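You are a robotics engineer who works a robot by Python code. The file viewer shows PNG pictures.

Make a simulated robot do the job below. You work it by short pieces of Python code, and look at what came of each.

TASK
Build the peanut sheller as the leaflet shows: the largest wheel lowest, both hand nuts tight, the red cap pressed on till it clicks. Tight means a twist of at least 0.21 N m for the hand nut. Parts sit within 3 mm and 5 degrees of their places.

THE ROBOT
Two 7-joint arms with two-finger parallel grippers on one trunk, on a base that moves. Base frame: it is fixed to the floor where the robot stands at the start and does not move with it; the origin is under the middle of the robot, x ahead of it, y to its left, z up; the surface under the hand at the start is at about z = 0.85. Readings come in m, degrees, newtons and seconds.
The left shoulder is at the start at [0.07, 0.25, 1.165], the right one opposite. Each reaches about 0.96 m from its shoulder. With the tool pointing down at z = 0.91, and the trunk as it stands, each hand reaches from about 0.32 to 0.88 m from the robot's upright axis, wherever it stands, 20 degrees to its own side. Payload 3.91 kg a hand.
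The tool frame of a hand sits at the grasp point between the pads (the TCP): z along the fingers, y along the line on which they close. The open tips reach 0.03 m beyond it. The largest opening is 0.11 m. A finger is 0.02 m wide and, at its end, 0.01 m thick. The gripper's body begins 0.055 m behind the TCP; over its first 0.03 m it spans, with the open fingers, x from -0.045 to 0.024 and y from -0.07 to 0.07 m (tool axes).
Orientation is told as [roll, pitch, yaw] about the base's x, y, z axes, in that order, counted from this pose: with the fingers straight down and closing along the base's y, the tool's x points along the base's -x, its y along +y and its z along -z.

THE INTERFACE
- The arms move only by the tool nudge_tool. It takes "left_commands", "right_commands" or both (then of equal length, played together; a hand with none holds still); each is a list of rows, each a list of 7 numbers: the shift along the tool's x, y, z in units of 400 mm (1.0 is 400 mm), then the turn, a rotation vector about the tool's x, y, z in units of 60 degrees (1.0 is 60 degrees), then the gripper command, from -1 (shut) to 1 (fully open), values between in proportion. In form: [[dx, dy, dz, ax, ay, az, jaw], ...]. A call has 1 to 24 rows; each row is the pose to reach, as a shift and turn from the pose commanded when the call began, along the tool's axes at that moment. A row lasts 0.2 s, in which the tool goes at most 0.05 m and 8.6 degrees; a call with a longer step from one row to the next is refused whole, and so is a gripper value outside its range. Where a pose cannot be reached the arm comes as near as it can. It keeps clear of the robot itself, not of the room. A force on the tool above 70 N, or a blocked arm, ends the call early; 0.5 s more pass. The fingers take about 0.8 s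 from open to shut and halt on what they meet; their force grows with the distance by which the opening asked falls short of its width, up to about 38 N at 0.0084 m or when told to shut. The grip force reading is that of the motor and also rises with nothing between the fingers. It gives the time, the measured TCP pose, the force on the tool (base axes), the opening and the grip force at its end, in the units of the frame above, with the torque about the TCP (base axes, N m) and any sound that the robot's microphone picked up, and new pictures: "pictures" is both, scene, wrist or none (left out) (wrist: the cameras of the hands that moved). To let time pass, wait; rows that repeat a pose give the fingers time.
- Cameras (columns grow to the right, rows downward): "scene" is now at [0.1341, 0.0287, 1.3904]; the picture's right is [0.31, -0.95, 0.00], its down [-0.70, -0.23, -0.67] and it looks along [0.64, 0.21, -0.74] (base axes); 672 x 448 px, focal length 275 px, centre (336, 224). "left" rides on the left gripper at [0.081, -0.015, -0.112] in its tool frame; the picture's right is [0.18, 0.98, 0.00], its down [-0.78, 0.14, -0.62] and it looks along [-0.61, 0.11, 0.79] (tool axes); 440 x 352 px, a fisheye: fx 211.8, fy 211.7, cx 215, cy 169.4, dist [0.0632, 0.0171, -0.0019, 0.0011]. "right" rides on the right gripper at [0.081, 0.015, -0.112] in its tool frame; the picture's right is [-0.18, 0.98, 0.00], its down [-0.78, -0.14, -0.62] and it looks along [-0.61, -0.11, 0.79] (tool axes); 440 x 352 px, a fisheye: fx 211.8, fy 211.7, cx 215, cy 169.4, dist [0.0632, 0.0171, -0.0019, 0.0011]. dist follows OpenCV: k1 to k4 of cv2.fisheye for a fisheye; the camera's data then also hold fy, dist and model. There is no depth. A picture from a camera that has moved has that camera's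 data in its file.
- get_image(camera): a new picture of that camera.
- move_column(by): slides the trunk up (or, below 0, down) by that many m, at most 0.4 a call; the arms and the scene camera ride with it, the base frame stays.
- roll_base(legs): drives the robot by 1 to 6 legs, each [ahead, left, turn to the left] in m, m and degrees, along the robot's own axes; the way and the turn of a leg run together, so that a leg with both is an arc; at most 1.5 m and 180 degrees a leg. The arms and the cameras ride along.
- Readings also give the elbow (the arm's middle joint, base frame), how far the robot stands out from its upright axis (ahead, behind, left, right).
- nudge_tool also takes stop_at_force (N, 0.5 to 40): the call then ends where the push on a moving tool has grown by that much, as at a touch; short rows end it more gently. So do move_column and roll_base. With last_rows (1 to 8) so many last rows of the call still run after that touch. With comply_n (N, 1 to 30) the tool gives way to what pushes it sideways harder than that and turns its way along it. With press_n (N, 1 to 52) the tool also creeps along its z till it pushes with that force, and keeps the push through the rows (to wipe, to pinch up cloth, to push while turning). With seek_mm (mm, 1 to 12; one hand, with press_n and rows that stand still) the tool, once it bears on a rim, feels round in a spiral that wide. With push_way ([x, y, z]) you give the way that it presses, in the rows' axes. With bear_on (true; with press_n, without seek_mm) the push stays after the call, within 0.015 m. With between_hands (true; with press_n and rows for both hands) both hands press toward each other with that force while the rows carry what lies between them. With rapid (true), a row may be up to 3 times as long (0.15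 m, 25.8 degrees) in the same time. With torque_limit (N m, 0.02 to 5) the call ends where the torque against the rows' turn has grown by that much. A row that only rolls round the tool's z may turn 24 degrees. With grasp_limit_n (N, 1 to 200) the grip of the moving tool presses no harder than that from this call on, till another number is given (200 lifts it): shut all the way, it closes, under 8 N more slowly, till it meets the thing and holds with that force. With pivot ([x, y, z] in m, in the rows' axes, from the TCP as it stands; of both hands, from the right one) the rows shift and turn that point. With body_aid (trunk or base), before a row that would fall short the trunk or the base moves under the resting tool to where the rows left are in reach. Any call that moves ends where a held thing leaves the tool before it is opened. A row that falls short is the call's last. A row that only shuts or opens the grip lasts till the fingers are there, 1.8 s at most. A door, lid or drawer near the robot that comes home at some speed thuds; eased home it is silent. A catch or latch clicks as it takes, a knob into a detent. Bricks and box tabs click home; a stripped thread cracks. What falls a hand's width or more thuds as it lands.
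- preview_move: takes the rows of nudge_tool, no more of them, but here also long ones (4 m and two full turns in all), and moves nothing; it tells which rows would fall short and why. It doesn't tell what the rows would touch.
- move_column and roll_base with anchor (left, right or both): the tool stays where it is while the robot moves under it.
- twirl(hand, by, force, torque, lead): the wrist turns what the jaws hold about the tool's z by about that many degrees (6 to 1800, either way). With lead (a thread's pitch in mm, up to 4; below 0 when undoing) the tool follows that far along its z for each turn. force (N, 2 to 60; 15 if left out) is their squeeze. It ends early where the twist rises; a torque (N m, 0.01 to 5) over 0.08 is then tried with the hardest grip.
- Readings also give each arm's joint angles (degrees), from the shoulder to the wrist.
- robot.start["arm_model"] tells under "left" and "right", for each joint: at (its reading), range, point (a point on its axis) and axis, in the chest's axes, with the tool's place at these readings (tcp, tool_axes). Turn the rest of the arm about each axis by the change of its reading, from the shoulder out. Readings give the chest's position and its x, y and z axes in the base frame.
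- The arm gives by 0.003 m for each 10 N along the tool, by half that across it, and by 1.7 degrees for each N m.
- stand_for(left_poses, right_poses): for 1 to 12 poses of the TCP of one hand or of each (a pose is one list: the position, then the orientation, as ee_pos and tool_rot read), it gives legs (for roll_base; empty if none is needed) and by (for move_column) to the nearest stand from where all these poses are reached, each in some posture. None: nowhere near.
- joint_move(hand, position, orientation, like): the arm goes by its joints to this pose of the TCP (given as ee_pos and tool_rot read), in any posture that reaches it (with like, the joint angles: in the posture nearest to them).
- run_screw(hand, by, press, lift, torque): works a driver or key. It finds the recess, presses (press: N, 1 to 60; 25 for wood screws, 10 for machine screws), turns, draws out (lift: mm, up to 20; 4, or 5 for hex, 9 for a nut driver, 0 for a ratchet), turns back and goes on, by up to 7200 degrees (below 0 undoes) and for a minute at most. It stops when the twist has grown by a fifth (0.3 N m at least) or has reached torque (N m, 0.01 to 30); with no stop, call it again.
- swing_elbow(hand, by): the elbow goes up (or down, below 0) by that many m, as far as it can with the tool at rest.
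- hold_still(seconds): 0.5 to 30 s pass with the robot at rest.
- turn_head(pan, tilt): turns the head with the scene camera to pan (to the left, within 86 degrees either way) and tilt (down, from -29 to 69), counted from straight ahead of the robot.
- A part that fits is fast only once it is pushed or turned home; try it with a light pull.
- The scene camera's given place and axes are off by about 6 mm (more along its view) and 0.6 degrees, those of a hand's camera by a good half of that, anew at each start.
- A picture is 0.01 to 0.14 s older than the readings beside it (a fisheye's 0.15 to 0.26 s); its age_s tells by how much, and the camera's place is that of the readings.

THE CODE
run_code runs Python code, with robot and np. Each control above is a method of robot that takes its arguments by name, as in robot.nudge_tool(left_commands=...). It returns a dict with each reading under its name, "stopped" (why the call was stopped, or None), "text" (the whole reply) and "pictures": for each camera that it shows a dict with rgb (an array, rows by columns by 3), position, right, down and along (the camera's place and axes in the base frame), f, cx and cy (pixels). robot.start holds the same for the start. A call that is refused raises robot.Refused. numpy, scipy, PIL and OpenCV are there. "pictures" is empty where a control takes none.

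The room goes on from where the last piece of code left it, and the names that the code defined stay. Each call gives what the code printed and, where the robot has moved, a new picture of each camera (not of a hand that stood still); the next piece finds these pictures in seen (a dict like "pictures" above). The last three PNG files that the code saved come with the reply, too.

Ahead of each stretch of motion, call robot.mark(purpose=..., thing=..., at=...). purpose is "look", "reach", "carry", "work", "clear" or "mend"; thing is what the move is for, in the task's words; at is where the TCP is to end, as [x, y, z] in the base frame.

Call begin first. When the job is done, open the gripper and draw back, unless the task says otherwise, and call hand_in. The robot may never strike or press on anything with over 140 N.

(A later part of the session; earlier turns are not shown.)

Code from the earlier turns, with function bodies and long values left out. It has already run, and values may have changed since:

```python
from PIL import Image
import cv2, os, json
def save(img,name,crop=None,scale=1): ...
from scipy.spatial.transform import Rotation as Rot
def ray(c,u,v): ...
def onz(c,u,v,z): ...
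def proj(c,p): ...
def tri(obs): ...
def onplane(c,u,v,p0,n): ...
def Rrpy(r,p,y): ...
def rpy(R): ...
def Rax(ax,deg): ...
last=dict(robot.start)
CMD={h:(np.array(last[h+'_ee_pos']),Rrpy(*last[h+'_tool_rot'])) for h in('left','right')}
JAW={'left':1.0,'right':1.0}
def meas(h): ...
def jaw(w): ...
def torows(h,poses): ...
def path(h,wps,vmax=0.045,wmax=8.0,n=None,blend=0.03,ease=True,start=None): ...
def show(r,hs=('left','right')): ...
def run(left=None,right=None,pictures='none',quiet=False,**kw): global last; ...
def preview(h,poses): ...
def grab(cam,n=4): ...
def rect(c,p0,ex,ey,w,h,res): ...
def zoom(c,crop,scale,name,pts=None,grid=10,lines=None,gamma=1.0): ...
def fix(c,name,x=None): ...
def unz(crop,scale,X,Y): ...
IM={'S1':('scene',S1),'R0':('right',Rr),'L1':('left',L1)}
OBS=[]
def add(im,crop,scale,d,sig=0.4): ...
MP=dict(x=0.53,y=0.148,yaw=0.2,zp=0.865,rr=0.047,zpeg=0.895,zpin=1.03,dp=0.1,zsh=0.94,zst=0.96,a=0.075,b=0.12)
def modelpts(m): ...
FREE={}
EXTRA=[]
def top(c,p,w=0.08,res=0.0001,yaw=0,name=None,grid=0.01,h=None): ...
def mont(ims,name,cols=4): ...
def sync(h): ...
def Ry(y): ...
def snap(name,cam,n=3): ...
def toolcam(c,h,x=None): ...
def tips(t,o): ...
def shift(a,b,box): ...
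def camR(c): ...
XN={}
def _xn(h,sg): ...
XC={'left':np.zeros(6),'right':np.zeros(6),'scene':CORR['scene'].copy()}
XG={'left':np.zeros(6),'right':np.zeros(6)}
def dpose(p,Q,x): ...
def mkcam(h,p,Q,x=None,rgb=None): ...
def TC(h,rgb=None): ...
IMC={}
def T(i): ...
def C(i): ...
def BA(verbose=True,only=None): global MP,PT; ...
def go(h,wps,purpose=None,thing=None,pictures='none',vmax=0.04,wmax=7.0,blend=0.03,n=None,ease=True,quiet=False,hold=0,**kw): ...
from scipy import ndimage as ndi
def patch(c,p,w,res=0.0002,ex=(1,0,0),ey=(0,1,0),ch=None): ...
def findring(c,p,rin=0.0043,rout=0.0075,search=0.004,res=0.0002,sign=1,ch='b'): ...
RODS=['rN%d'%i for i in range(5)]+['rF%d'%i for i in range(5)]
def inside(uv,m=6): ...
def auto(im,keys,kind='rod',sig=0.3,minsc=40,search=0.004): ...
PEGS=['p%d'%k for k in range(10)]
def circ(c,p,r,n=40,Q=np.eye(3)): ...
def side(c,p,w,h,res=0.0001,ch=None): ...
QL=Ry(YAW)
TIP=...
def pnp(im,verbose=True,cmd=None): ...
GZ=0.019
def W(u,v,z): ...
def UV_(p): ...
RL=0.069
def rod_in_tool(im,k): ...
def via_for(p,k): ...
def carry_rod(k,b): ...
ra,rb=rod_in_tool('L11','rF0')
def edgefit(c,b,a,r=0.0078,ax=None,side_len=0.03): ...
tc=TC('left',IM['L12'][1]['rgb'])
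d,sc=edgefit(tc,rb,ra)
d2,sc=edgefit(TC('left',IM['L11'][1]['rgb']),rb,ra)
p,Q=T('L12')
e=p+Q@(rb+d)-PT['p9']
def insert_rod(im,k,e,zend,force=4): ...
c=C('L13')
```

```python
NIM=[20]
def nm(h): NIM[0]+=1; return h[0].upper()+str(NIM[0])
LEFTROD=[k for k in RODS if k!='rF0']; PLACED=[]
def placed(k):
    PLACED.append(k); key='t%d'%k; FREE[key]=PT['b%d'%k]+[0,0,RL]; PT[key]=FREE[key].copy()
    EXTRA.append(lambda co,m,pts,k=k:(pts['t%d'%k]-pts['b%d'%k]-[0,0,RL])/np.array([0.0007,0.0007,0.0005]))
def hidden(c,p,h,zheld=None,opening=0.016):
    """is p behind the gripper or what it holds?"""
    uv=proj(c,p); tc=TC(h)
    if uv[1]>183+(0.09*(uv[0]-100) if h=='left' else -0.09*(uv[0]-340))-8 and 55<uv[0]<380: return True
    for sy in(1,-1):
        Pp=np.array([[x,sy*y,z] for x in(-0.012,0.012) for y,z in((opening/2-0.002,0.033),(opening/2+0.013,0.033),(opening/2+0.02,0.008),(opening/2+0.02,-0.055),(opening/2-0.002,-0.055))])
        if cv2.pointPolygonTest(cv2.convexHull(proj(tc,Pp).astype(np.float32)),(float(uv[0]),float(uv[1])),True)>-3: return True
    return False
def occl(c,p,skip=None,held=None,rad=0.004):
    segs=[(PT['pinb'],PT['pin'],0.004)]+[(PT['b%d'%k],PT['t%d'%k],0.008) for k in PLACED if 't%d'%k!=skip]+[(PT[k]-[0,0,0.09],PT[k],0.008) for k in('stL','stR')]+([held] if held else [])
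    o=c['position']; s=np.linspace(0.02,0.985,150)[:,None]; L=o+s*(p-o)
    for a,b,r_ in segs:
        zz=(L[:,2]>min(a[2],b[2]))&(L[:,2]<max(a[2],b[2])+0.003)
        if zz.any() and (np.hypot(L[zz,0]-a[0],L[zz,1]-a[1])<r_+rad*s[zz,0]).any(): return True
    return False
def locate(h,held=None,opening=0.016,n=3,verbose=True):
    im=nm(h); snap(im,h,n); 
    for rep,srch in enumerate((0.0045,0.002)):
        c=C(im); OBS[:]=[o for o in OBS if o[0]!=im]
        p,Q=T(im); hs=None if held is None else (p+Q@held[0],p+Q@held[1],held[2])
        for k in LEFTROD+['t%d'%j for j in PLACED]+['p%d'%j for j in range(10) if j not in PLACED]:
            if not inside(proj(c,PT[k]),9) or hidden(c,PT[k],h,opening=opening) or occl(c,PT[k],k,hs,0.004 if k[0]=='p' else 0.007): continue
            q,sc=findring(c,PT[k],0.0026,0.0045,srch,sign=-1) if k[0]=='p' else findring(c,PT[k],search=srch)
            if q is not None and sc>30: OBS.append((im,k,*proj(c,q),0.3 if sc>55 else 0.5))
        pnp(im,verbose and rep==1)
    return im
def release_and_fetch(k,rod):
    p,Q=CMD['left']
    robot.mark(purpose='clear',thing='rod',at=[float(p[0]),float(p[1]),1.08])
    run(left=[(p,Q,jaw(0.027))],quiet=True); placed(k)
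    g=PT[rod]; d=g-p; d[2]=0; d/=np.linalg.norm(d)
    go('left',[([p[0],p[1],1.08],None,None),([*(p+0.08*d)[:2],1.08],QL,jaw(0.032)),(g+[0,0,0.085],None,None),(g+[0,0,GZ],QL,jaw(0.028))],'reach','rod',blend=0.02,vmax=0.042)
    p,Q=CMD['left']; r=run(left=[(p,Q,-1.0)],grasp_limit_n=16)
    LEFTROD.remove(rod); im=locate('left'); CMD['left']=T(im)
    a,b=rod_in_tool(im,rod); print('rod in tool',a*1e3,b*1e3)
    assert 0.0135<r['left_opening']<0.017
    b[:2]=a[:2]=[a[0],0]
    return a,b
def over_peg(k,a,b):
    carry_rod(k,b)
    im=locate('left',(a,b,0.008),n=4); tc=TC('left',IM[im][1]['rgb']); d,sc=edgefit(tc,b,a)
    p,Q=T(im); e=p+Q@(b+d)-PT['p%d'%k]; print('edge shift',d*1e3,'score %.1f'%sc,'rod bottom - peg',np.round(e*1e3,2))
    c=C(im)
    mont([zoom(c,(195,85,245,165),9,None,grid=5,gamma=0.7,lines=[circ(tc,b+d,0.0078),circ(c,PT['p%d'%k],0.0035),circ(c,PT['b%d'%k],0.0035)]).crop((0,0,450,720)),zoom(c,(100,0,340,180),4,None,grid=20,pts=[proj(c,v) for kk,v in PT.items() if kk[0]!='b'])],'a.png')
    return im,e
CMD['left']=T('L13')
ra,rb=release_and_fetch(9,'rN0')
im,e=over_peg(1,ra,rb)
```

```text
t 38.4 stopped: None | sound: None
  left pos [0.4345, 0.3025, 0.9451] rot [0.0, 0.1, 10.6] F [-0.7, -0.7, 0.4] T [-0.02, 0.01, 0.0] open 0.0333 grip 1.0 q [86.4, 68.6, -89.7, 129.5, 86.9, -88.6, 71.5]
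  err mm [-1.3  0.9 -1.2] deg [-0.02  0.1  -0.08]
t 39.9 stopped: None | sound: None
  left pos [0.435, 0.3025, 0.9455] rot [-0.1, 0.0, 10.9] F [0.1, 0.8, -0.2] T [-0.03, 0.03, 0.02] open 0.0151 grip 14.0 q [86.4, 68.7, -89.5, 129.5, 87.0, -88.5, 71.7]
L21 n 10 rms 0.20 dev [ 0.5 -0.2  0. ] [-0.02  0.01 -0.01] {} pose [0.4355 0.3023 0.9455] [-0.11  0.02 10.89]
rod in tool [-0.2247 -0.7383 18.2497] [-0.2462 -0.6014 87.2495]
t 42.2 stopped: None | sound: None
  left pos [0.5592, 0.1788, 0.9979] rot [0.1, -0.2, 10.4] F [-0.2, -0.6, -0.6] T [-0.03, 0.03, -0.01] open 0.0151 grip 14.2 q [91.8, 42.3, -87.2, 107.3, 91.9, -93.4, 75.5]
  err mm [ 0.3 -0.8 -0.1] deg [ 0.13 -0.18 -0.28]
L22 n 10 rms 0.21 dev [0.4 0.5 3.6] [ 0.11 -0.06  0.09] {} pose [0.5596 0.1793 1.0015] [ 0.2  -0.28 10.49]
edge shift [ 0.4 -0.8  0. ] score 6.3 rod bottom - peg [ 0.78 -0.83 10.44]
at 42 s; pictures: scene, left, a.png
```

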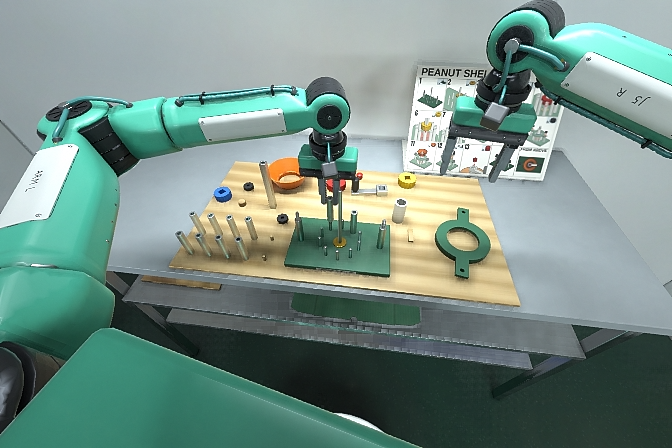

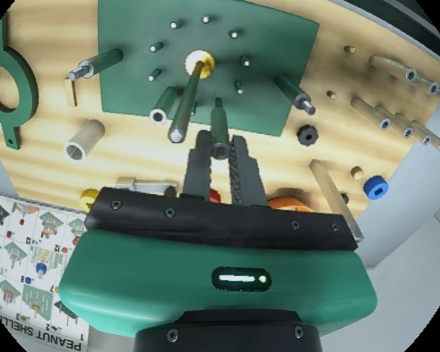

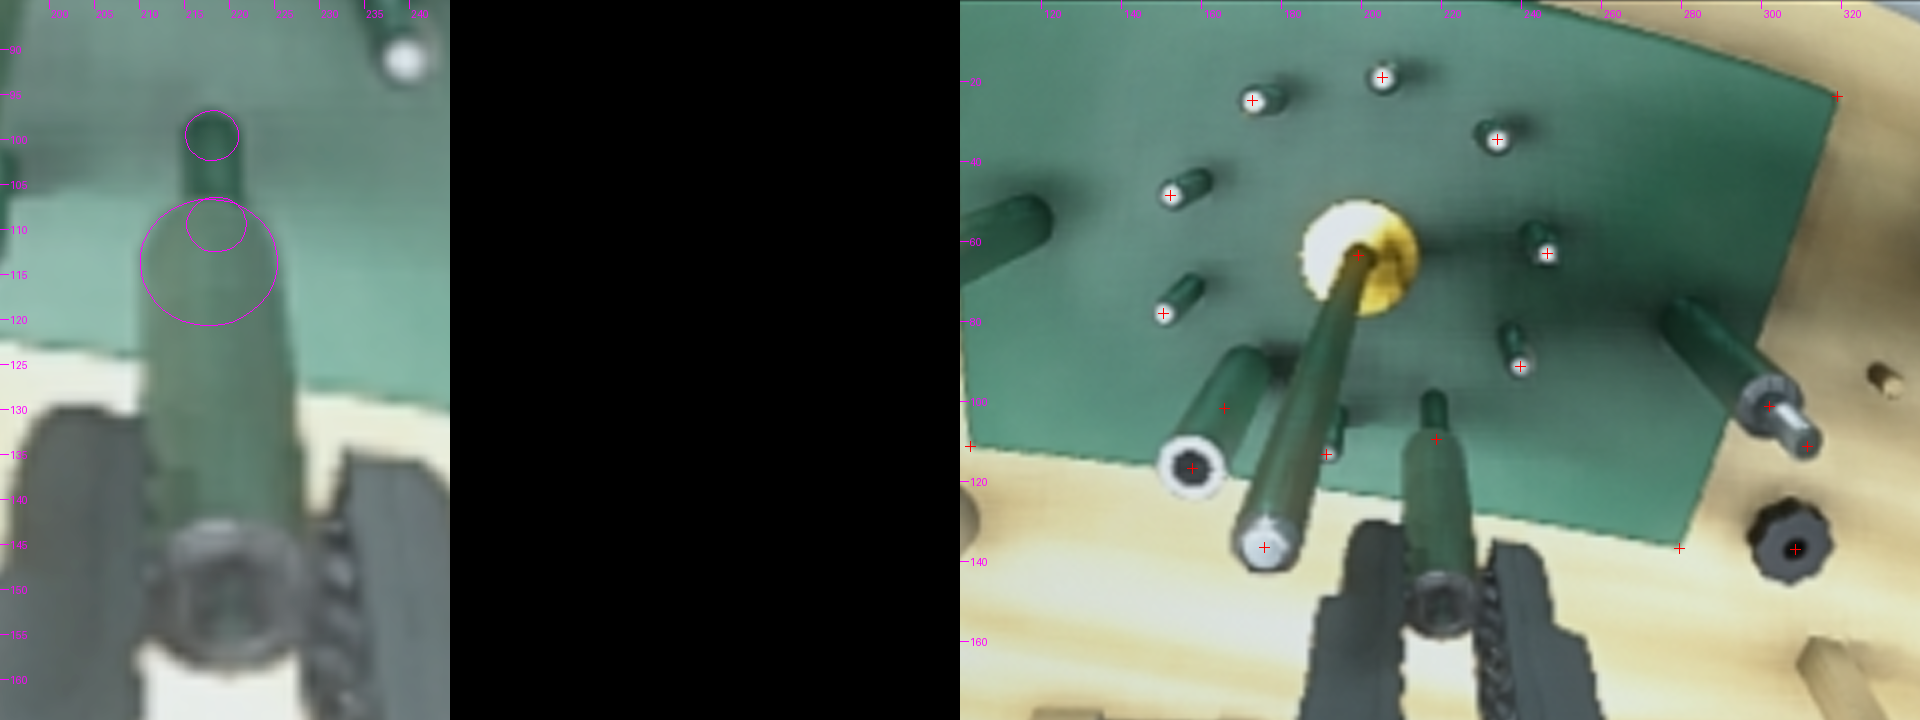

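```python
old=IM[im][1]
r=robot.get_image(camera='left'); c=r['pictures']['left']; print(c['age_s'],old['age_s'],r.get('t'),c['position'],old['position'])
for box in((130,10,260,90),(20,30,120,110),(280,60,400,150)): print(shift(old['rgb'],c['rgb'],box),shift(old['rgb'],seen['left']['rgb'],box))
im2=locate('left',(ra,rb,0.008),n=4)
print([ (o[1],np.round(proj(C(im2),PT[o[1]])-o[2:4],2).tolist()) for o in OBS if o[0]==im2])
print(last['text'])
```

```text
0.225 0.225 None [0.4814 0.1481 1.1104] [0.4814 0.1481 1.1104]
[-0.0044 -0.0034] [ 0.0028 -0.0027]
[ 0.0013 -0.009 ] [-0.0003 -0.0012]
[-0.0006 -0.0009] [ 0.0005 -0.0001]
L23 n 10 rms 0.21 dev [0.4 0.5 3.6] [ 0.11 -0.06  0.09] {} pose [0.5596 0.1793 1.0015] [ 0.2  -0.28 10.49]
[('rN1', [0.25, 0.08]), ('rF1', [0.19, 0.14]), ('t9', [0.33, 0.08]), ('p2', [-0.03, 0.04]), ('p3', [0.1, -0.05]), ('p4', [0.07, 0.04]), ('p5', [-0.16, 0.04]), ('p6', [-0.23, -0.12]), ('p7', [-0.21, 0.14]), ('p8', [0.06, 0.03])]
t: 42.2
left_ee_pos: [0.5592, 0.1788, 0.9979]
left_tool_rot: [0.1, -0.2, 10.4]
left_contact_force: [-0.2, -0.6, -0.6]
left_wrist_torque: [-0.03, 0.03, -0.01]
left_opening: 0.0151
left_grasp_force: 14.2
left_joint angles: [91.8, 42.3, -87.2, 107.3, 91.9, -93.4, 75.5]
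left_elbow: [0.3788, 0.5057, 1.1677]
right_ee_pos: [0.6002, -0.0804, 1.1035]
right_tool_rot: [-0.3, -0.2, 0.1]
right_contact_force: [0.3, 0.3, -0.2]
right_wrist_torque: [-0.03, -0.01, -0.01]
right_opening: 0.0754
right_grasp_force: 0.0
right_joint angles: [98.9, 25.5, -81.8, 91.0, -82.1, 101.8, -113.2]
right_elbow: [0.4351, -0.4035, 1.2169]
left joints allow a turn about the tool's z of: [240.0, -90.0]
trunk travel left (down, up): [-0.594, 0.346]
robot x, y, heading: [-0.0009, -0.0001, 0.3]
stands out: [0.651, 0.29, 0.575, 0.478]
chest position: [0.0053, 0.0014, 1.1581]
chest axes: [[1.0, -0.0001, -0.0045], [0.0001, 1.0, -0.0004], [0.0045, 0.0004, 1.0]]
head pan, tilt: [18.3, 47.5]
at 42 s; pictures: none, as the robot has not moved
```

```python
last=robot.hold_still(seconds=0.5); show(last,('left',))
im2=locate('left',(ra,rb,0.008),n=4)
for box in((130,10,260,90),(20,30,120,110),(280,60,400,150)): print(shift(old['rgb'],IM[im2][1]['rgb'],box))
```

```text
t 42.7 stopped: None | sound: None
  left pos [0.5592, 0.1789, 0.9984] rot [0.1, -0.2, 10.4] F [1.0, 0.7, 0.1] T [0.0, 0.0, 0.01] open 0.0151 grip 14.0 q [91.8, 42.3, -87.2, 107.3, 91.9, -93.4, 75.5]
L24 n 12 rms 0.20 dev [-0.3 -0.2 -0.4] [ 0.05 -0.04  0.09] {} pose [0.5589 0.1787 0.998 ] [ 0.14 -0.25 10.49]
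[0.0991 1.3518]
[-1.0781  1.7272]
[1.296  2.0762]
at 43 s; pictures: scene
```

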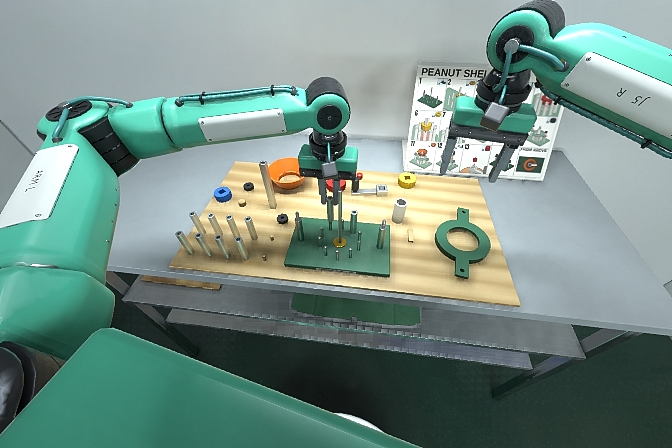

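```python
import inspect
OBS[:]=[o for o in OBS if o[0] not in('L23',)]
LOOSE={'R2':(1,1,3),'R5':(1,1,3),'R9':(1.5,3,1),'L10':(1,1,3),'L12':(1.5,1.5,4),'L22':(2,2,8),'R6':(1,1,1.5),'L13':(1,1,1.5)}
def BA(verbose=True,only=None):
    global MP,PT
    mk=list(MP); mp0=modelpts(MP)
    for o in OBS:
        if o[1] not in mp0 and o[1] not in FREE:
            ob=[(C(q[0]),q[2],q[3]) for q in OBS if q[1]==o[1]]
            FREE[o[1]]=tri(ob)[0] if len(ob)>1 else onz(*ob[0],0.87)
    fk=list(FREE); byim={i:[o for o in OBS if o[0]==i] for i in IM}; ik=[i for i in IM if byim[i]]
    x0=np.concatenate([XC['scene'],XC['left'],XC['right'],XG['left'],XG['right'],[MP[k] for k in mk],*[FREE[k] for k in fk],*[IMC.get(i,np.zeros(6)) for i in ik]])
    pri=np.array([.005,.005,.008,.01,.01,.01]+[.003,.003,.003,.006,.006,.006]*2+[.002,.002,.002,.002,.002,.002]*2)
    SGI={i:np.array([.0009*x for x in LOOSE.get(i,(1,1,1))]+[.0018]*3) for i in ik}; CR={i:camR(IM[i][1]) for i in ik}
    UV={i:np.array([o[2:4] for o in byim[i]]) for i in ik}; SG={i:np.array([o[4] for o in byim[i]])[:,None] for i in ik}
    def unpack(x):
        co=dict(scene=x[:6],left=x[6:12],right=x[12:18]); g=dict(left=x[18:24],right=x[24:30]); m=dict(zip(mk,x[30:30+len(mk)])); pts=modelpts(m)
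        o=30+len(mk)
        for i,k in enumerate(fk): pts[k]=x[o+3*i:o+3*i+3]
        o+=3*len(fk); ic={k:x[o+6*i:o+6*i+6] for i,k in enumerate(ik)}
        return co,g,m,pts,ic
    def imres(i,co,g,pts,d):
        h,c=IM[i]; out=[]; sg=SGI[i]
        if h=='scene': cc=fix(c,h,co[h]+d); out.append(d/sg)
        else:
            p,Q=dpose(*c['tool'],d); out.append(d/sg); cc=mkcam(h,p,Q,co[h])
            xp,xR=dpose(*XN[h],g[h]); E=Q@xR@CR[i].T
            out.append(np.concatenate([p+Q@xp-c['position'],[E[2,1],E[0,2],E[1,0]]])/sg)
        out.append(((proj(cc,np.array([pts[o[1]] for o in byim[i]]))-UV[i])/SG[i]).ravel())
        return np.concatenate(out)
    def gres(x,co,m,pts):
        out=[x[:30]/pri,[(m['fw']-.01)/.001,m['fo']/.0005,(m['fz']-.03)/.0005]]
        tc={h:mkcam(h,np.zeros(3),np.eye(3),co[h]) for h in('left','right')}
        for h,o,sx,sy,u,v in TIP: out.append((proj(tc[h],[sx*m['fw'],sy*(o/2+m['fo']),m['fz']])-[u,v])/0.5)
        for f in EXTRA: out.append(np.atleast_1d(f(co,m,pts)).ravel())
        out.append(np.array([(pts[k][2]-0.88)/0.2 for k in fk]))
        return np.concatenate(out)
    def res(x):
        co,g,m,pts,ic=unpack(x)
        return np.concatenate([gres(x,co,m,pts)]+[imres(i,co,g,pts,ic[i]) for i in ik])
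    def jac(x):
        r0=res(x); J=np.zeros((len(r0),len(x))); ng=len(x)-6*len(ik); e=1e-7
        for j in range(ng):
            y=x.copy(); y[j]+=e; J[:,j]=(res(y)-r0)/e
        co,g,m,pts,ic=unpack(x); o=len(gres(x,co,m,pts))
        for n,i in enumerate(ik):
            a=imres(i,co,g,pts,ic[i])
            for j in range(6):
                d=ic[i].copy(); d[j]+=e; J[o:o+len(a),ng+6*n+j]=(imres(i,co,g,pts,d)-a)/e
            o+=len(a)
        return r0,J
    x=x0.copy()
    for it in range(4):
        r0,J=jac(x); w=1/np.sqrt(1+(r0/2.5)**2)
        H=(J*w[:,None]).T@J; dx=-np.linalg.solve(H+1e-3*np.eye(len(x)),J.T@(w*r0)); x+=dx
        if it>0 and np.abs(dx).max()<5e-5: break
    co,g,MP,PT,ic=unpack(x); IMC.update(ic); XC.update(co); XG.update(g)
    for k in fk: FREE[k]=PT[k].copy()
    sd=np.sqrt(np.diag(np.linalg.inv(H+1e-3*np.eye(len(x)))))
    if verbose:
        for i,k in enumerate(('scene','left','right')): print(k,np.round(XC[k][:3]*1e3,1),np.round(np.degrees(XC[k][3:]),2),'sd',np.round(sd[6*i:6*i+3]*1e3,1))
        print(' '.join('%s %.4f'%(k,MP[k]) for i,k in enumerate(mk)))
        for i in ik[-(only or 99):]:
            cc=C(i); e={o[1]:proj(cc,PT[o[1]])-o[2:4] for o in byim[i]}
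            print(i,'rms %.2f'%np.sqrt(np.mean([v@v for v in e.values()])),'dev',np.round(IMC[i][:3]*1e3,1),np.round(np.degrees(IMC[i][3:]),2),{k:np.round(v,1).tolist() for k,v in e.items() if np.linalg.norm(v)>1.0})
def path(h,wps,vmax=0.045,wmax=8.0,n=None,blend=0.03,ease=True,start=None):
    p0,Q0=CMD[h] if start is None else start[:2]
    pts=[(p0,Q0,JAW[h] if start is None else start[2])]
    for w in wps:
        pts.append((np.array(w[0],float),pts[-1][1] if w[1] is None else w[1],pts[-1][2] if w[2] is None else w[2]))
    s=[0]
    for a,b in zip(pts[:-1],pts[1:]):
        s.append(s[-1]+max(np.linalg.norm(b[0]-a[0])/vmax,np.degrees(Rot.from_matrix(a[1].T@b[1]).magnitude())/wmax,1e-3))
    s=np.array(s); TT=s[-1]
    P=np.array([q[0] for q in pts]); J=np.array([q[2] for q in pts])
    from scipy.spatial.transform import Slerp
    sl=Slerp(s,Rot.from_matrix([q[1] for q in pts]))
    def at(t): return np.array([np.interp(t,s,P[:,i]) for i in range(3)])
    def ats(t):
        w=min(blend/vmax,t,TT-t)
        if w<1e-6: return at(t)
        return np.mean([at(x) for x in np.linspace(t-w,t+w,21)],0)
    if ease and TT>1.0:
        tail=[0.65,0.25,0.03] if ease!='soft' else [0.8,0.5,0.25,0.1,0.02]
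        v=np.array([0.55]+[1.]*int(max(0,np.ceil(TT-0.55-sum(tail))))+tail)
    else: v=np.ones(n or int(np.ceil(TT)))
    ts=np.cumsum(v)/v.sum()*TT
    return [(ats(min(t,TT)),sl([min(t,TT)]).as_matrix()[0],float(np.interp(t,s,J))) for t in ts]
BA()
ra,rb=rod_in_tool('L21','rN0'); rb[:2]=ra[:2]=[ra[0],0]; print(ra,rb)
im='L24'; tc=TC('left',IM[im][1]['rgb']); d,sc=edgefit(tc,rb,ra); p,Q=T(im); e=p+Q@(rb+d)-PT['p1']; print(d*1e3,sc,e*1e3)
```

```text
scene [ 2.8 -4.3 -9.6] [-0.05 -0.    0.37] sd [1.6 1.8 1.4]
left [ 3.5 -4.  -1. ] [-0.11 -0.22  0.03] sd [0.5 0.3 0.8]
right [ 1.7  3.2 -3.6] [-0.33 -0.61 -0.1 ] sd [0.5 0.3 0.8]
x 0.5263 y 0.1449 yaw 0.1850 zp 0.8727 rr 0.0479 zpeg 0.9037 zpin 1.0372 dp 0.0948 zsh 0.9432 zst 0.9652 a 0.0734 b 0.1183 fw 0.0094 fo 0.0005 fz 0.0302
S1 rms 0.29 dev [ 0.1 -0.1 -0.1] [-0.   -0.    0.01] {}
R0 rms 0.20 dev [ 0.1  0.1 -0.2] [-0.04 -0.06  0.06] {}
L1 rms 0.28 dev [0.8 1.5 0.6] [-0.09  0.05 -0.01] {}
R2 rms 0.05 dev [-0.9  0.6 -0.4] [-0.    0.01  0.02] {}
R3 rms 0.09 dev [-0.8 -0.2 -0.1] [-0.   -0.05 -0.05] {}
R5 rms 0.15 dev [-0.7 -0.9  0.4] [0.04 0.05 0.07] {}
R6 rms 0.22 dev [ 0.7  0.4 -0.1] [ 0.02 -0.01 -0.08] {}
R7 rms 0.23 dev [ 0.3 -0.  -0.3] [ 0.02 -0.04 -0.03] {}
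R8 rms 0.16 dev [ 0.1  0.3 -1.1] [-0.04  0.03 -0.01] {}
R9 rms 0.21 dev [-0.1  0.9  0.7] [0.02 0.02 0.03] {}
L10 rms 0.18 dev [ 0.4  0.4 -0. ] [-0.05  0.03 -0.05] {}
L11 rms 0.17 dev [-0.4 -1.6  0.2] [-0.01 -0.   -0.04] {}
L12 rms 0.23 dev [-0.5 -1.2  1.5] [ 0.09 -0.    0.05] {}
L13 rms 0.27 dev [ 0.6  0.  -0.4] [ 0.04 -0.03  0.03] {}
L21 rms 0.19 dev [ 0.4 -0.2  0.2] [-0.03  0.03 -0.03] {}
L22 rms 0.12 dev [0.2 0.5 4.3] [ 0.04 -0.05  0.06] {}
L24 rms 0.12 dev [-0.5 -0.3 -0.1] [ 0.03 -0.03  0.06] {}
[-0.0005  0.      0.0186] [-0.0005  0.      0.0876]
[ 0.4 -0.6  0. ] 5.815507 [-0.0354 -1.4184  7.0067]
at 43 s; pictures: none, as the robot has not moved
```

```python
def cycle(im,e,k,zend,rod,knext):
    r=insert_rod(im,k,e,zend)
    if r['stopped']: return None
    CMD['left']=(np.array([*CMD['left'][0]]),CMD['left'][1])
    global ra,rb
    ra,rb=release_and_fetch(k,rod)
    return over_peg(knext,ra,rb)
def mont(ims,name,cols=4):
    rows=[ims[i:i+cols] for i in range(0,len(ims),cols)]
    M=Image.new('RGB',(max(sum(i.size[0] for i in r) for r in rows),sum(max(i.size[1] for i in r) for r in rows))); y=0
    for r in rows:
        x=0
        for i in r: M.paste(i,(x,y)); x+=i.size[0]
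        y+=max(i.size[1] for i in r)
    M.save(name)
im,e=cycle(im,e,1,MP['zp']+rb[2]+0.001,'rF1',0)
```

```text
t 44.8 stopped: None | sound: None
  left pos [0.56, 0.1798, 0.9618] rot [0.2, -0.2, 10.5] F [-1.3, 1.3, 2.3] T [0.04, 0.02, -0.05] open 0.0151 grip 14.3 q [88.5, 42.3, -89.2, 107.3, 88.3, -90.2, 75.5]
  err mm [ 1.2 -0.2  0.5] deg [0.07 0.05 0.04]
t 48.6 stopped: None | sound: None
  left pos [0.4885, 0.3582, 0.9462] rot [-0.2, 0.3, 11.0] F [0.1, 0.0, -0.2] T [-0.03, 0.0, 0.02] open 0.0277 grip 0.0 q [86.5, 70.3, -89.1, 118.6, 88.0, -88.3, 59.3]
  err mm [ 0.1  0.1 -0. ] deg [-0.25  0.26  0.32]
t 49.9 stopped: None | sound: None
  left pos [0.4886, 0.3582, 0.9464] rot [-0.1, 0.3, 11.1] F [1.1, 0.1, -0.2] T [-0.01, -0.02, 0.0] open 0.0152 grip 15.1 q [86.5, 70.2, -89.0, 118.6, 87.8, -88.5, 59.4]
L25 n 10 rms 0.13 dev [-1.2 -1.   0.3] [ 0.11 -0.08 -0.11] {} pose [0.4874 0.3572 0.9467] [-0.01  0.2  10.99]
rod in tool [-1.2341  0.6616 19.4257] [-1.4731  0.6762 88.4253]
t 53.0 stopped: None | sound: None
  left pos [0.5727, 0.1522, 0.998] rot [0.1, -0.1, 10.6] F [1.0, -0.1, 0.4] T [0.0, -0.01, -0.01] open 0.0152 grip 14.6 q [91.9, 38.0, -87.3, 103.6, 92.0, -93.4, 76.3]
  err mm [ 0.5 -1.3 -1.1] deg [ 0.12 -0.08 -0.08]
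L26 n 8 rms 0.13 dev [-0.   0.3  0.4] [-0.01  0.04 -0.03] {} pose [0.5727 0.1525 0.9984] [ 0.1  -0.06 10.57]
edge shift [0.2 0.6 0. ] score 6.4 rod bottom - peg [ 0.2  -0.27  6.32]
at 53 s; pictures: scene, left, a.png
```

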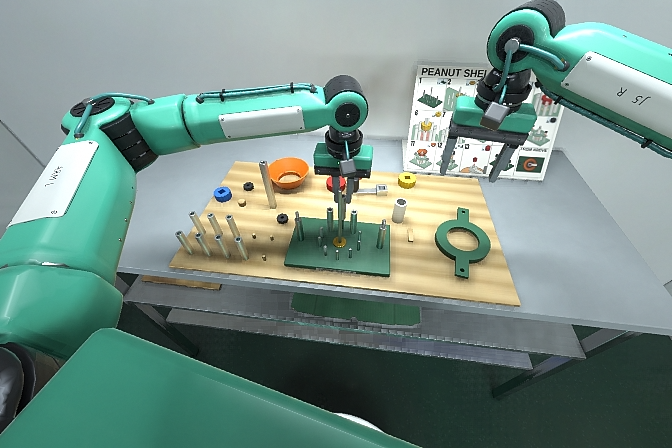

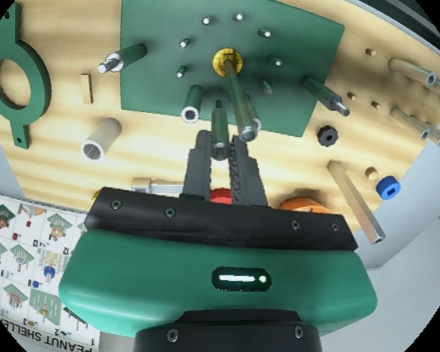

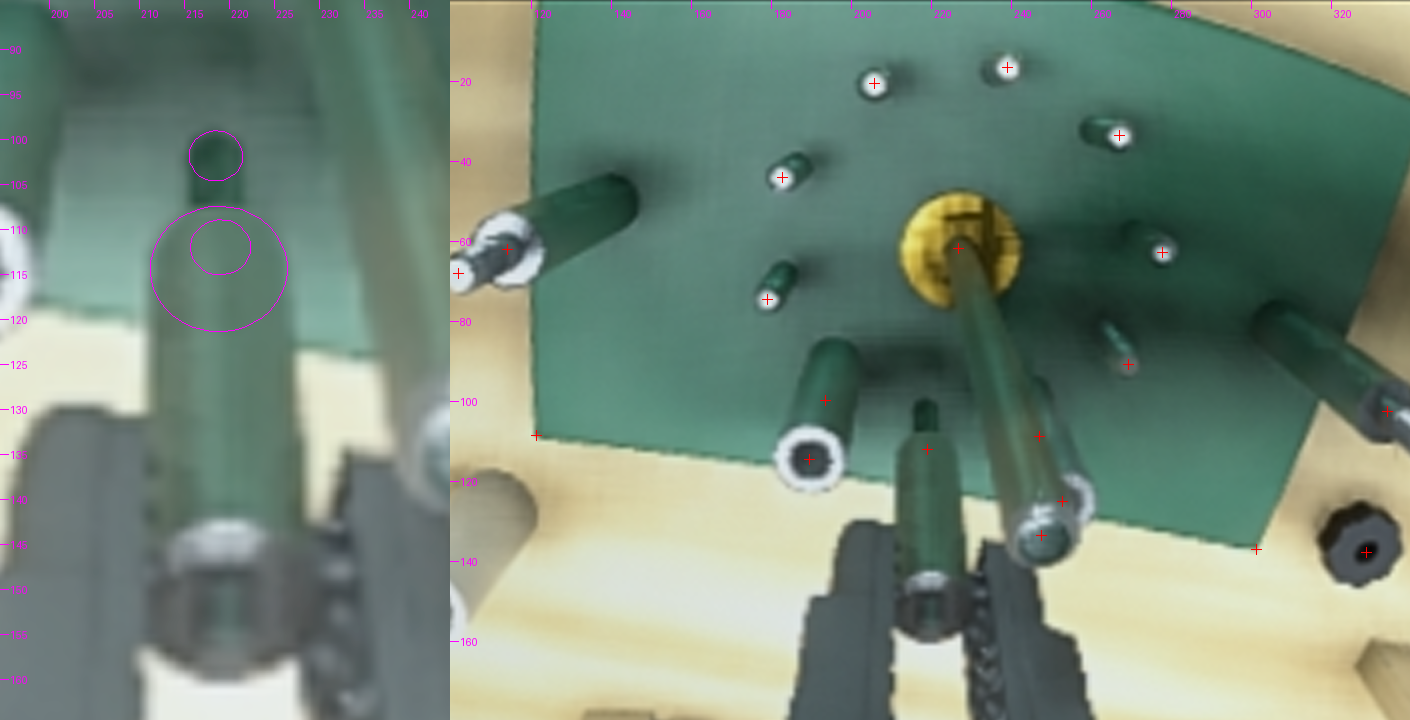

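```python
im,e=cycle(im,e,0,0.975,'rN1',8)
```

```text
t 54.4 stopped: None | sound: None
  left pos [0.5724, 0.1534, 0.9743] rot [0.1, -0.1, 10.6] F [0.3, 0.6, 0.0] T [-0.01, 0.01, 0.01] open 0.0152 grip 15.3 q [89.4, 38.2, -88.4, 103.9, 89.5, -91.3, 76.3]
  err mm [-0.1  0.6 -0.7] deg [ 0.01 -0.04  0.03]
t 58.2 stopped: None | sound: None
  left pos [0.4265, 0.3487, 0.9464] rot [0.1, -0.2, 10.6] F [-0.2, 0.7, 0.8] T [-0.01, -0.01, 0.01] open 0.0284 grip 0.0 q [83.8, 75.8, -87.1, 129.5, 86.4, -88.5, 64.2]
  err mm [-1.   1.8  0.3] deg [ 0.14 -0.18 -0.08]
t 59.4 stopped: None | sound: None
  left pos [0.4269, 0.3484, 0.9461] rot [0.0, 0.0, 10.5] F [-0.8, 0.5, 0.3] T [0.02, 0.01, -0.01] open 0.0154 grip 14.5 q [83.7, 75.7, -87.0, 129.3, 86.7, -88.4, 64.1]
L27 n 5 rms 0.26 dev [-0.5 -0.9 -0.9] [-0.08  0.07  0.01] {} pose [0.4264 0.3475 0.9452] [-0.06  0.08 10.51]
rod in tool [-1.0851 -0.7751 18.0692] [-1.1807 -0.6991 87.0691]
t 62.7 stopped: None | sound: None
  left pos [0.5489, 0.1035, 0.9991] rot [0.0, -0.1, 10.5] F [0.1, 0.3, 0.1] T [0.0, 0.0, 0.0] open 0.0154 grip 14.7 q [92.4, 32.9, -87.7, 105.7, 92.7, -92.8, 83.4]
  err mm [0.7 0.9 1.4] deg [ 0.02 -0.1  -0.18]
L28 n 7 rms 0.21 dev [ 0.1 -0.6 -0.3] [-0.08  0.07 -0.02] {} pose [0.549  0.1029 0.9988] [-0.07 -0.02 10.48]
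edge shift [-0.4 -0.6  0. ] score 6.0 rod bottom - peg [ 1.31 -0.3   8.11]
at 63 s; pictures: scene, left, a.png
```

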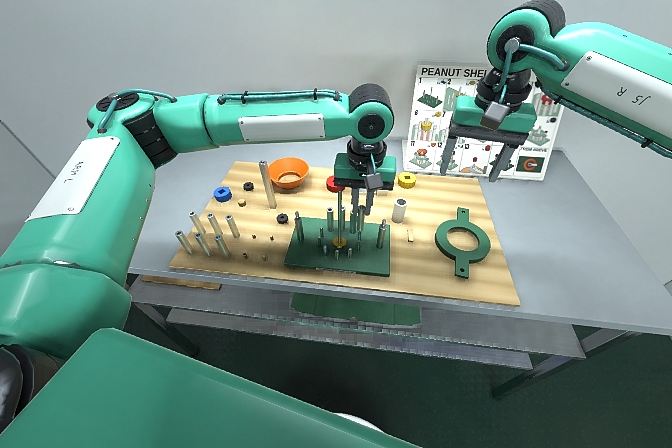

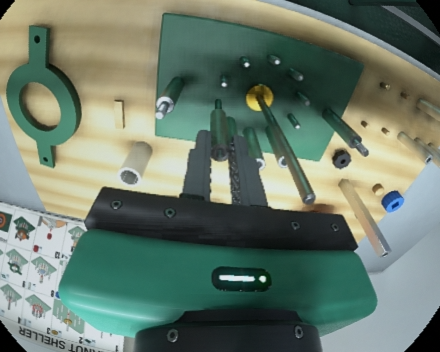

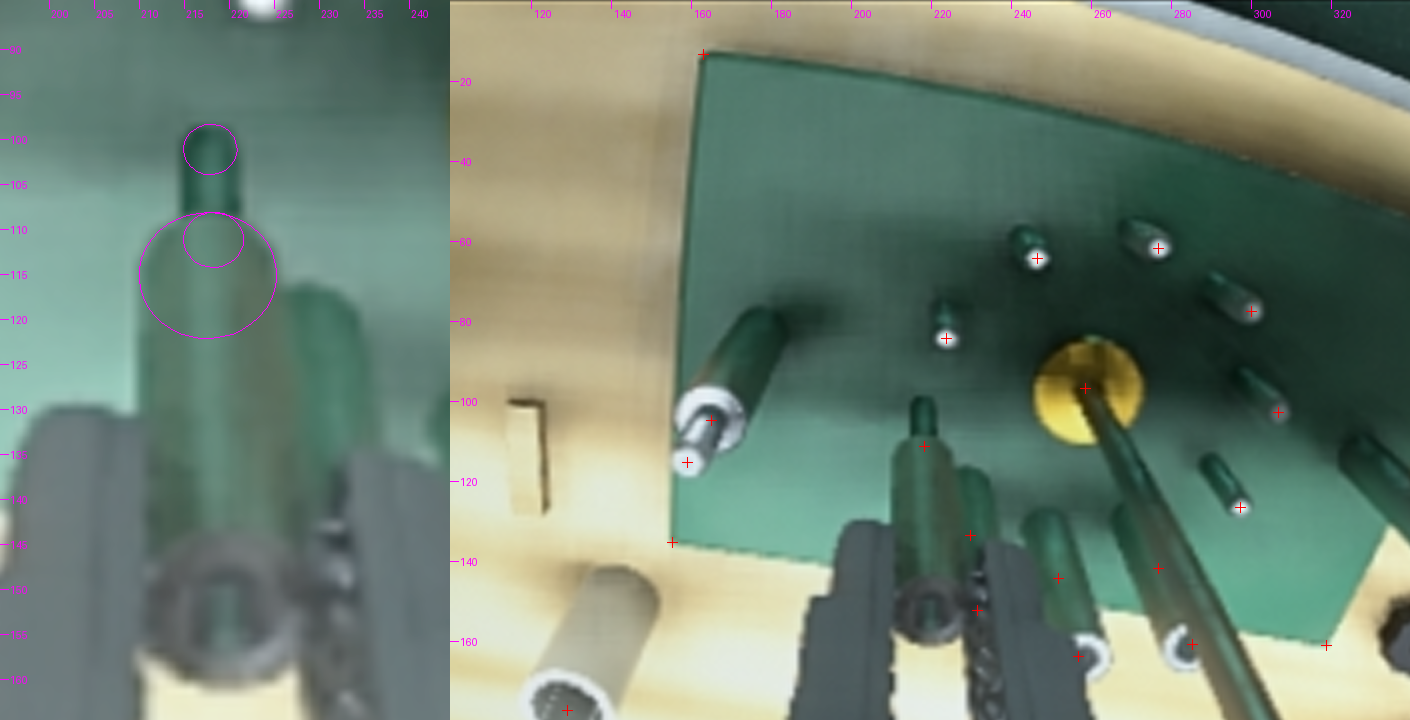

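```python
GZ=0.0205
im,e=cycle(im,e,8,0.9845,'rF2',2)
```

```text
t 63.6 stopped: None | sound: None
  left pos [0.5483, 0.1023, 0.9841] rot [0.1, 0.0, 10.5] F [0.3, -0.2, 0.4] T [0.0, -0.01, -0.02] open 0.0154 grip 14.3 q [91.2, 33.0, -88.3, 106.0, 91.5, -92.0, 83.5]
  err mm [ 0.6 -0.9 -0.4] deg [0.16 0.05 0.02]
t 68.6 stopped: None | sound: None
  left pos [0.4795, 0.4042, 0.9486] rot [-0.3, -0.1, 10.8] F [0.4, -1.0, -0.1] T [-0.01, 0.0, -0.04] open 0.0286 grip 0.0 q [86.1, 76.1, -88.1, 117.8, 88.2, -88.4, 52.5]
  err mm [-0.5  1.   0.9] deg [-0.28 -0.15  0.12]
t 69.8 stopped: None | sound: None
  left pos [0.4798, 0.404, 0.9482] rot [0.0, -0.1, 10.7] F [-0.3, -0.1, 1.5] T [-0.01, 0.05, 0.01] open 0.015 grip 14.4 q [86.1, 75.9, -88.1, 117.7, 88.1, -88.6, 52.6]
L29 n 5 rms 0.22 dev [-1.1 -1.7 -0.8] [-0.03  0.02  0.08] {} pose [0.4787 0.4023 0.9474] [-0.03 -0.07 10.78]
rod in tool [-1.4759  0.6678 20.2287] [-1.3912  0.7029 89.2287]
t 72.6 stopped: None | sound: None
  left pos [0.5309, 0.193, 1.0013] rot [0.0, -0.1, 10.7] F [0.2, -0.1, -0.6] T [-0.02, 0.0, 0.0] open 0.015 grip 13.9 q [91.3, 46.0, -86.3, 112.6, 92.3, -93.8, 77.5]
  err mm [-0.2  0.9  1.4] deg [ 0.02 -0.1   0.02]
L30 n 10 rms 0.40 dev [ 0.7 -0.1 -0.8] [ 0.08 -0.    0.08] {} pose [0.5316 0.1929 1.0005] [ 0.08 -0.12 10.78]
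edge shift [1.  0.8 0. ] score 6.0 rod bottom - peg [-0.42  1.55  7.56]
at 73 s; pictures: scene, left, a.png
```

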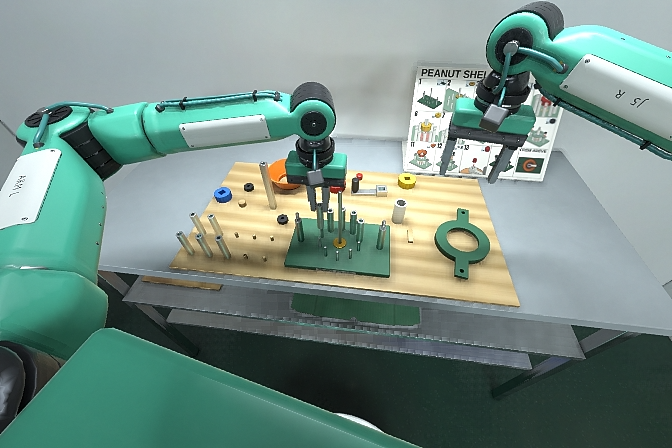

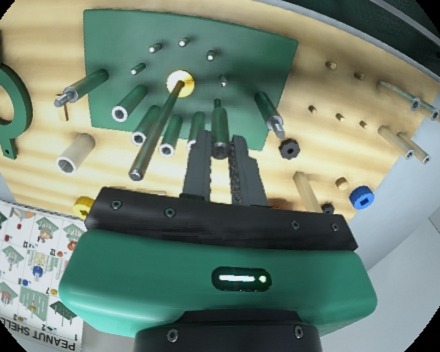

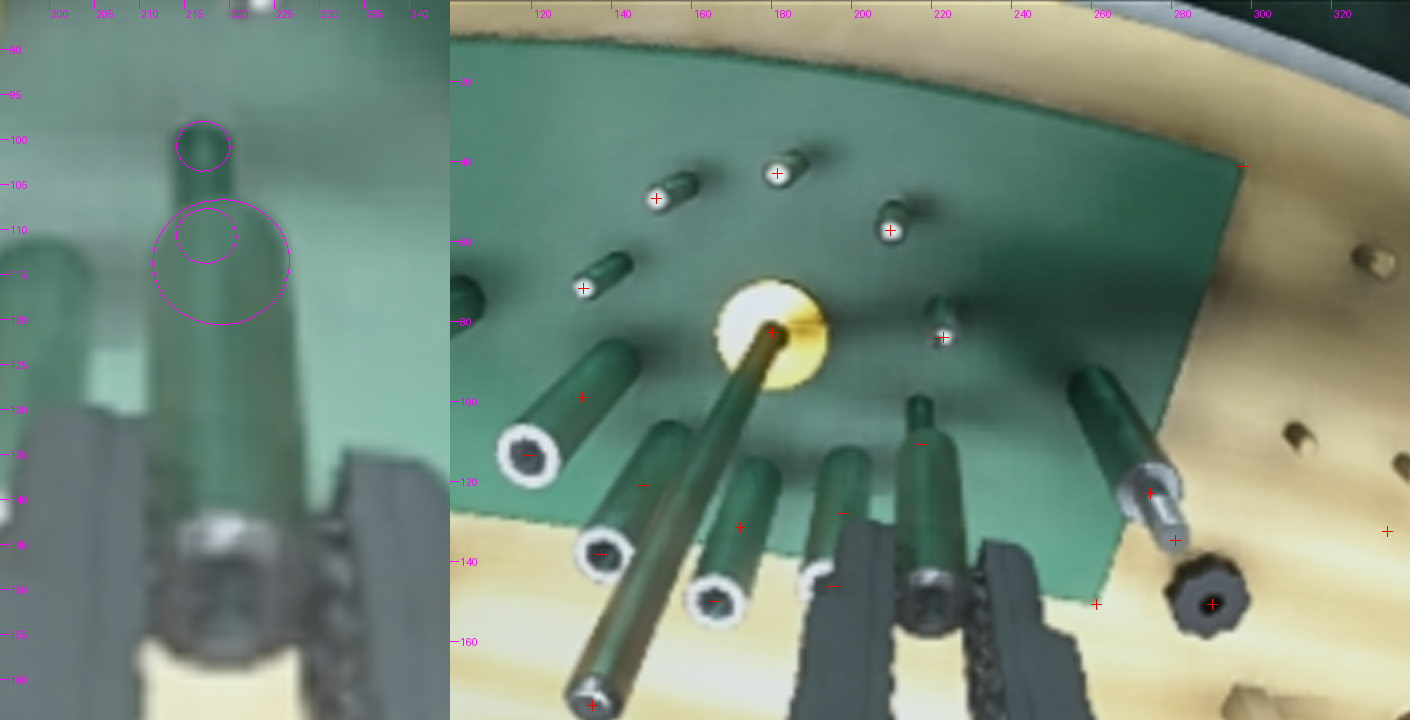

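```python
def cycle(im,e,k,zend,rod,knext):
    r=insert_rod(im,k,e,zend)
    if r['stopped']: return None,None
    BA(verbose=False)
    global ra,rb
    ra,rb=release_and_fetch(k,rod)
    return over_peg(knext,ra,rb)
im,e=cycle(im,e,2,0.9845,'rN2',7)
```

```text
t 73.8 stopped: None | sound: None
  left pos [0.5342, 0.1924, 0.9854] rot [0.0, -0.1, 10.7] F [0.6, 0.2, -0.3] T [0.0, -0.02, 0.01] open 0.015 grip 14.4 q [89.8, 45.8, -87.0, 112.5, 90.7, -92.6, 77.5]
  err mm [2.2 1.  0.9] deg [-0.08  0.   -0.08]
t 77.2 stopped: None | sound: None
  left pos [0.4198, 0.3893, 0.9464] rot [-0.2, 0.0, 10.7] F [-0.3, -0.2, 0.1] T [0.0, 0.0, -0.03] open 0.0282 grip 0.2 q [82.6, 81.9, -85.9, 128.2, 87.2, -87.9, 57.1]
  err mm [ 0.4 -2.9 -1.5] deg [-0.2  -0.04  0.02]
t 78.4 stopped: None | sound: None
  left pos [0.419, 0.3906, 0.9477] rot [0.2, -0.1, 10.7] F [-0.2, 0.7, 0.4] T [0.05, 0.05, 0.01] open 0.0153 grip 14.4 q [82.7, 81.8, -85.8, 128.2, 87.0, -88.3, 57.2]
L31 n 3 rms 0.19 dev [ 0.8 -0.1 -0.2] [-0.1   0.03  0.06] {} pose [0.4198 0.3905 0.9475] [ 0.11 -0.05 10.76]
rod in tool [ 0.0492  1.715  20.0874] [ 0.1102  1.5862 89.0873]
t 82.3 stopped: None | sound: None
  left pos [0.5196, 0.0981, 1.0009] rot [-0.1, 0.2, 10.7] F [-0.7, -0.2, -0.6] T [0.01, 0.01, 0.0] open 0.0154 grip 13.7 q [92.1, 33.7, -87.2, 110.8, 93.0, -93.0, 88.0]
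  err mm [-0.5  0.5  0.9] deg [-0.14  0.18  0.02]
L32 n 5 rms 0.31 dev [-0.1  0.4  0.3] [ 0.04  0.03 -0.  ] {} pose [0.5195 0.0985 1.0012] [-0.06  0.23 10.7 ]
edge shift [0. 1. 0.] score 5.7 rod bottom - peg [-1.12  1.75  8.21]
at 82 s; pictures: scene, left, a.png
```

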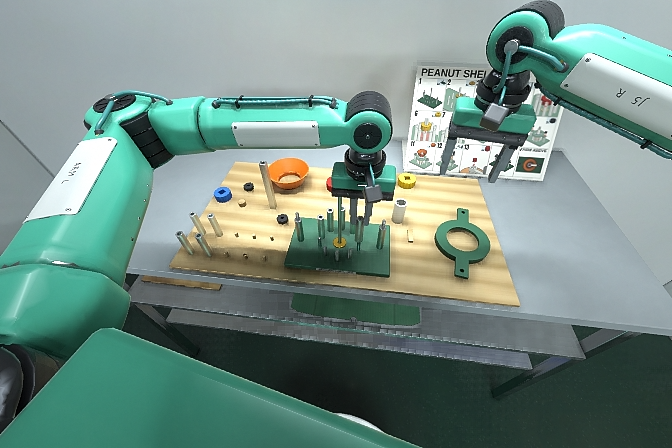

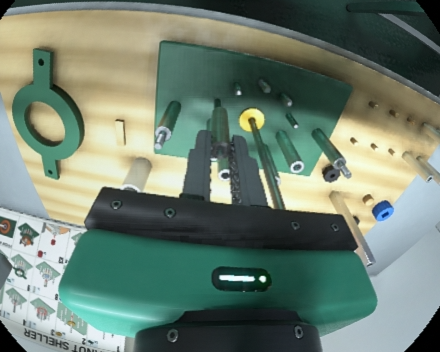

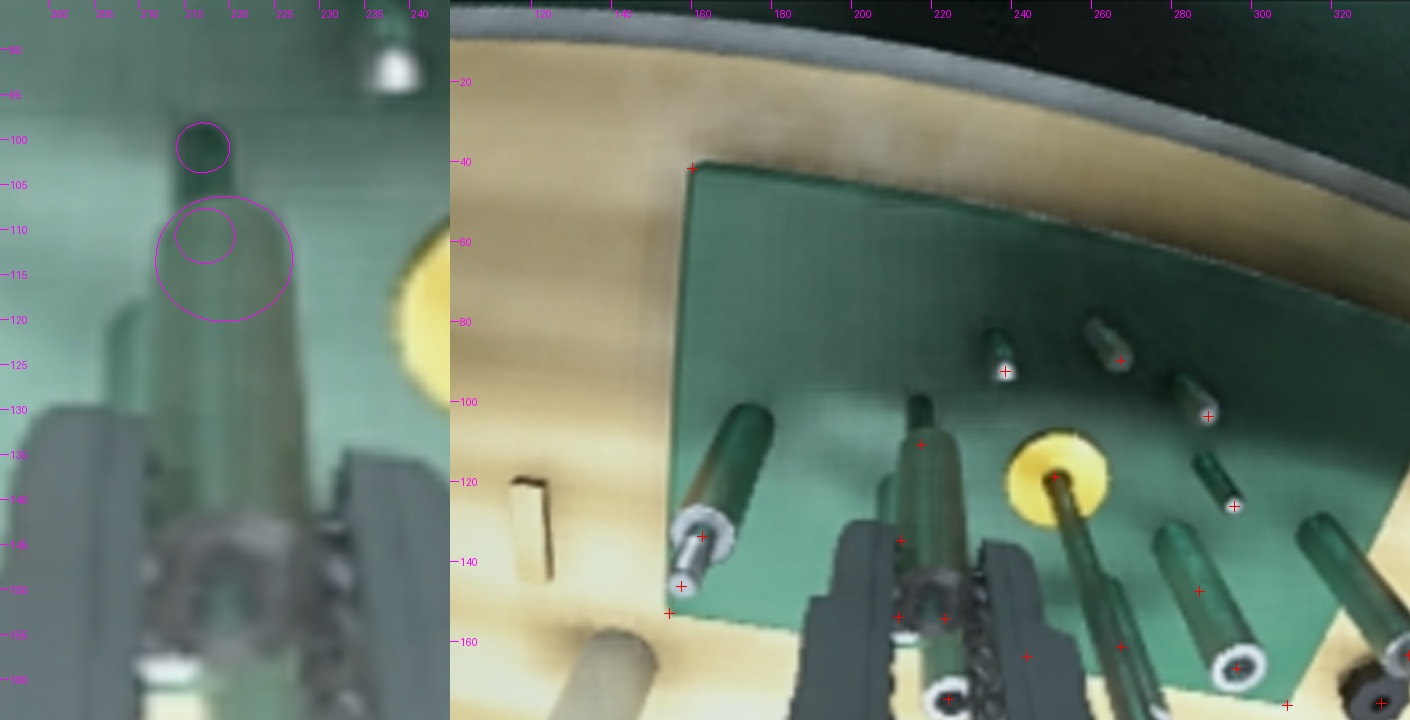

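```python
im,e=cycle(im,e,7,0.9845,'rF3',3)
```

```text
t 84.0 stopped: stopped in row 4 (left hand): the force on the tool changed by as much as was asked; the commanded pose now lies on the row's line, as far along as the tool got | sound: None
  left pos [0.523, 0.0969, 0.9852] rot [-0.1, 0.2, 10.7] F [0.4, -1.2, -0.8] T [0.0, 0.01, 0.01] open 0.0154 grip 14.3 q [90.7, 33.4, -87.9, 110.4, 91.4, -92.0, 87.8]
  err mm [2.3 0.1 0.7] deg [-0.04 -0.03  0.  ]
at 84 s; pictures: scene, left
```

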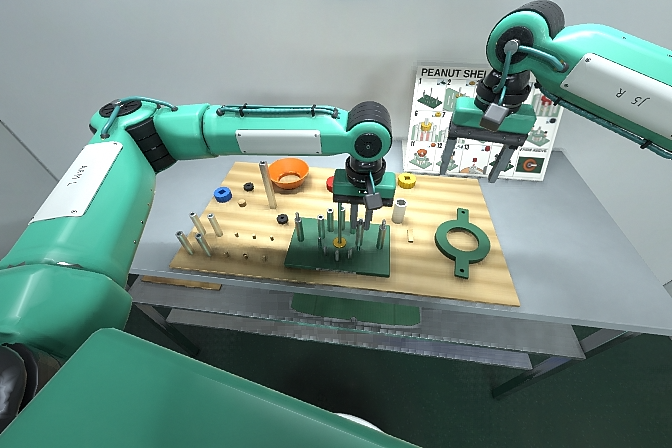

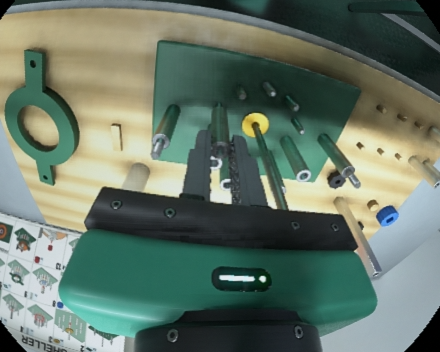

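```python
def check_rod(k,a,b):
    im=locate('left',(a,b,0.008),n=4); tc=TC('left',IM[im][1]['rgb']); d,sc=edgefit(tc,b,a)
    p,Q=T(im); e=p+Q@(b+d)-PT['p%d'%k]; print('edge shift',d*1e3,'score %.1f'%sc,'rod bottom - peg',np.round(e*1e3,2))
    c=C(im)
    return im,e,zoom(c,(195,85,245,165),10,None,grid=5,gamma=0.7,lines=[circ(tc,b+d,0.0078),circ(tc,a,0.0078),circ(c,PT['b%d'%k],0.0035)])
im,e,z1=check_rod(7,ra,rb)
mont([z1,zoom(C(im),(195,85,245,165),10,None,grid=5,gamma=0.7),zoom(C('L32'),(195,85,245,165),10,None,grid=5,gamma=0.7)],'a.png')
```

```text
L33 n 4 rms 0.40 dev [-1.5  0.3 -0.3] [0.08 0.05 0.03] {} pose [0.5215 0.0972 0.9849] [-0.01  0.23 10.73]
edge shift [0.2 0.2 0. ] score 5.1 rod bottom - peg [ 0.83 -0.28 -8.05]
at 84 s; pictures: a.png
```

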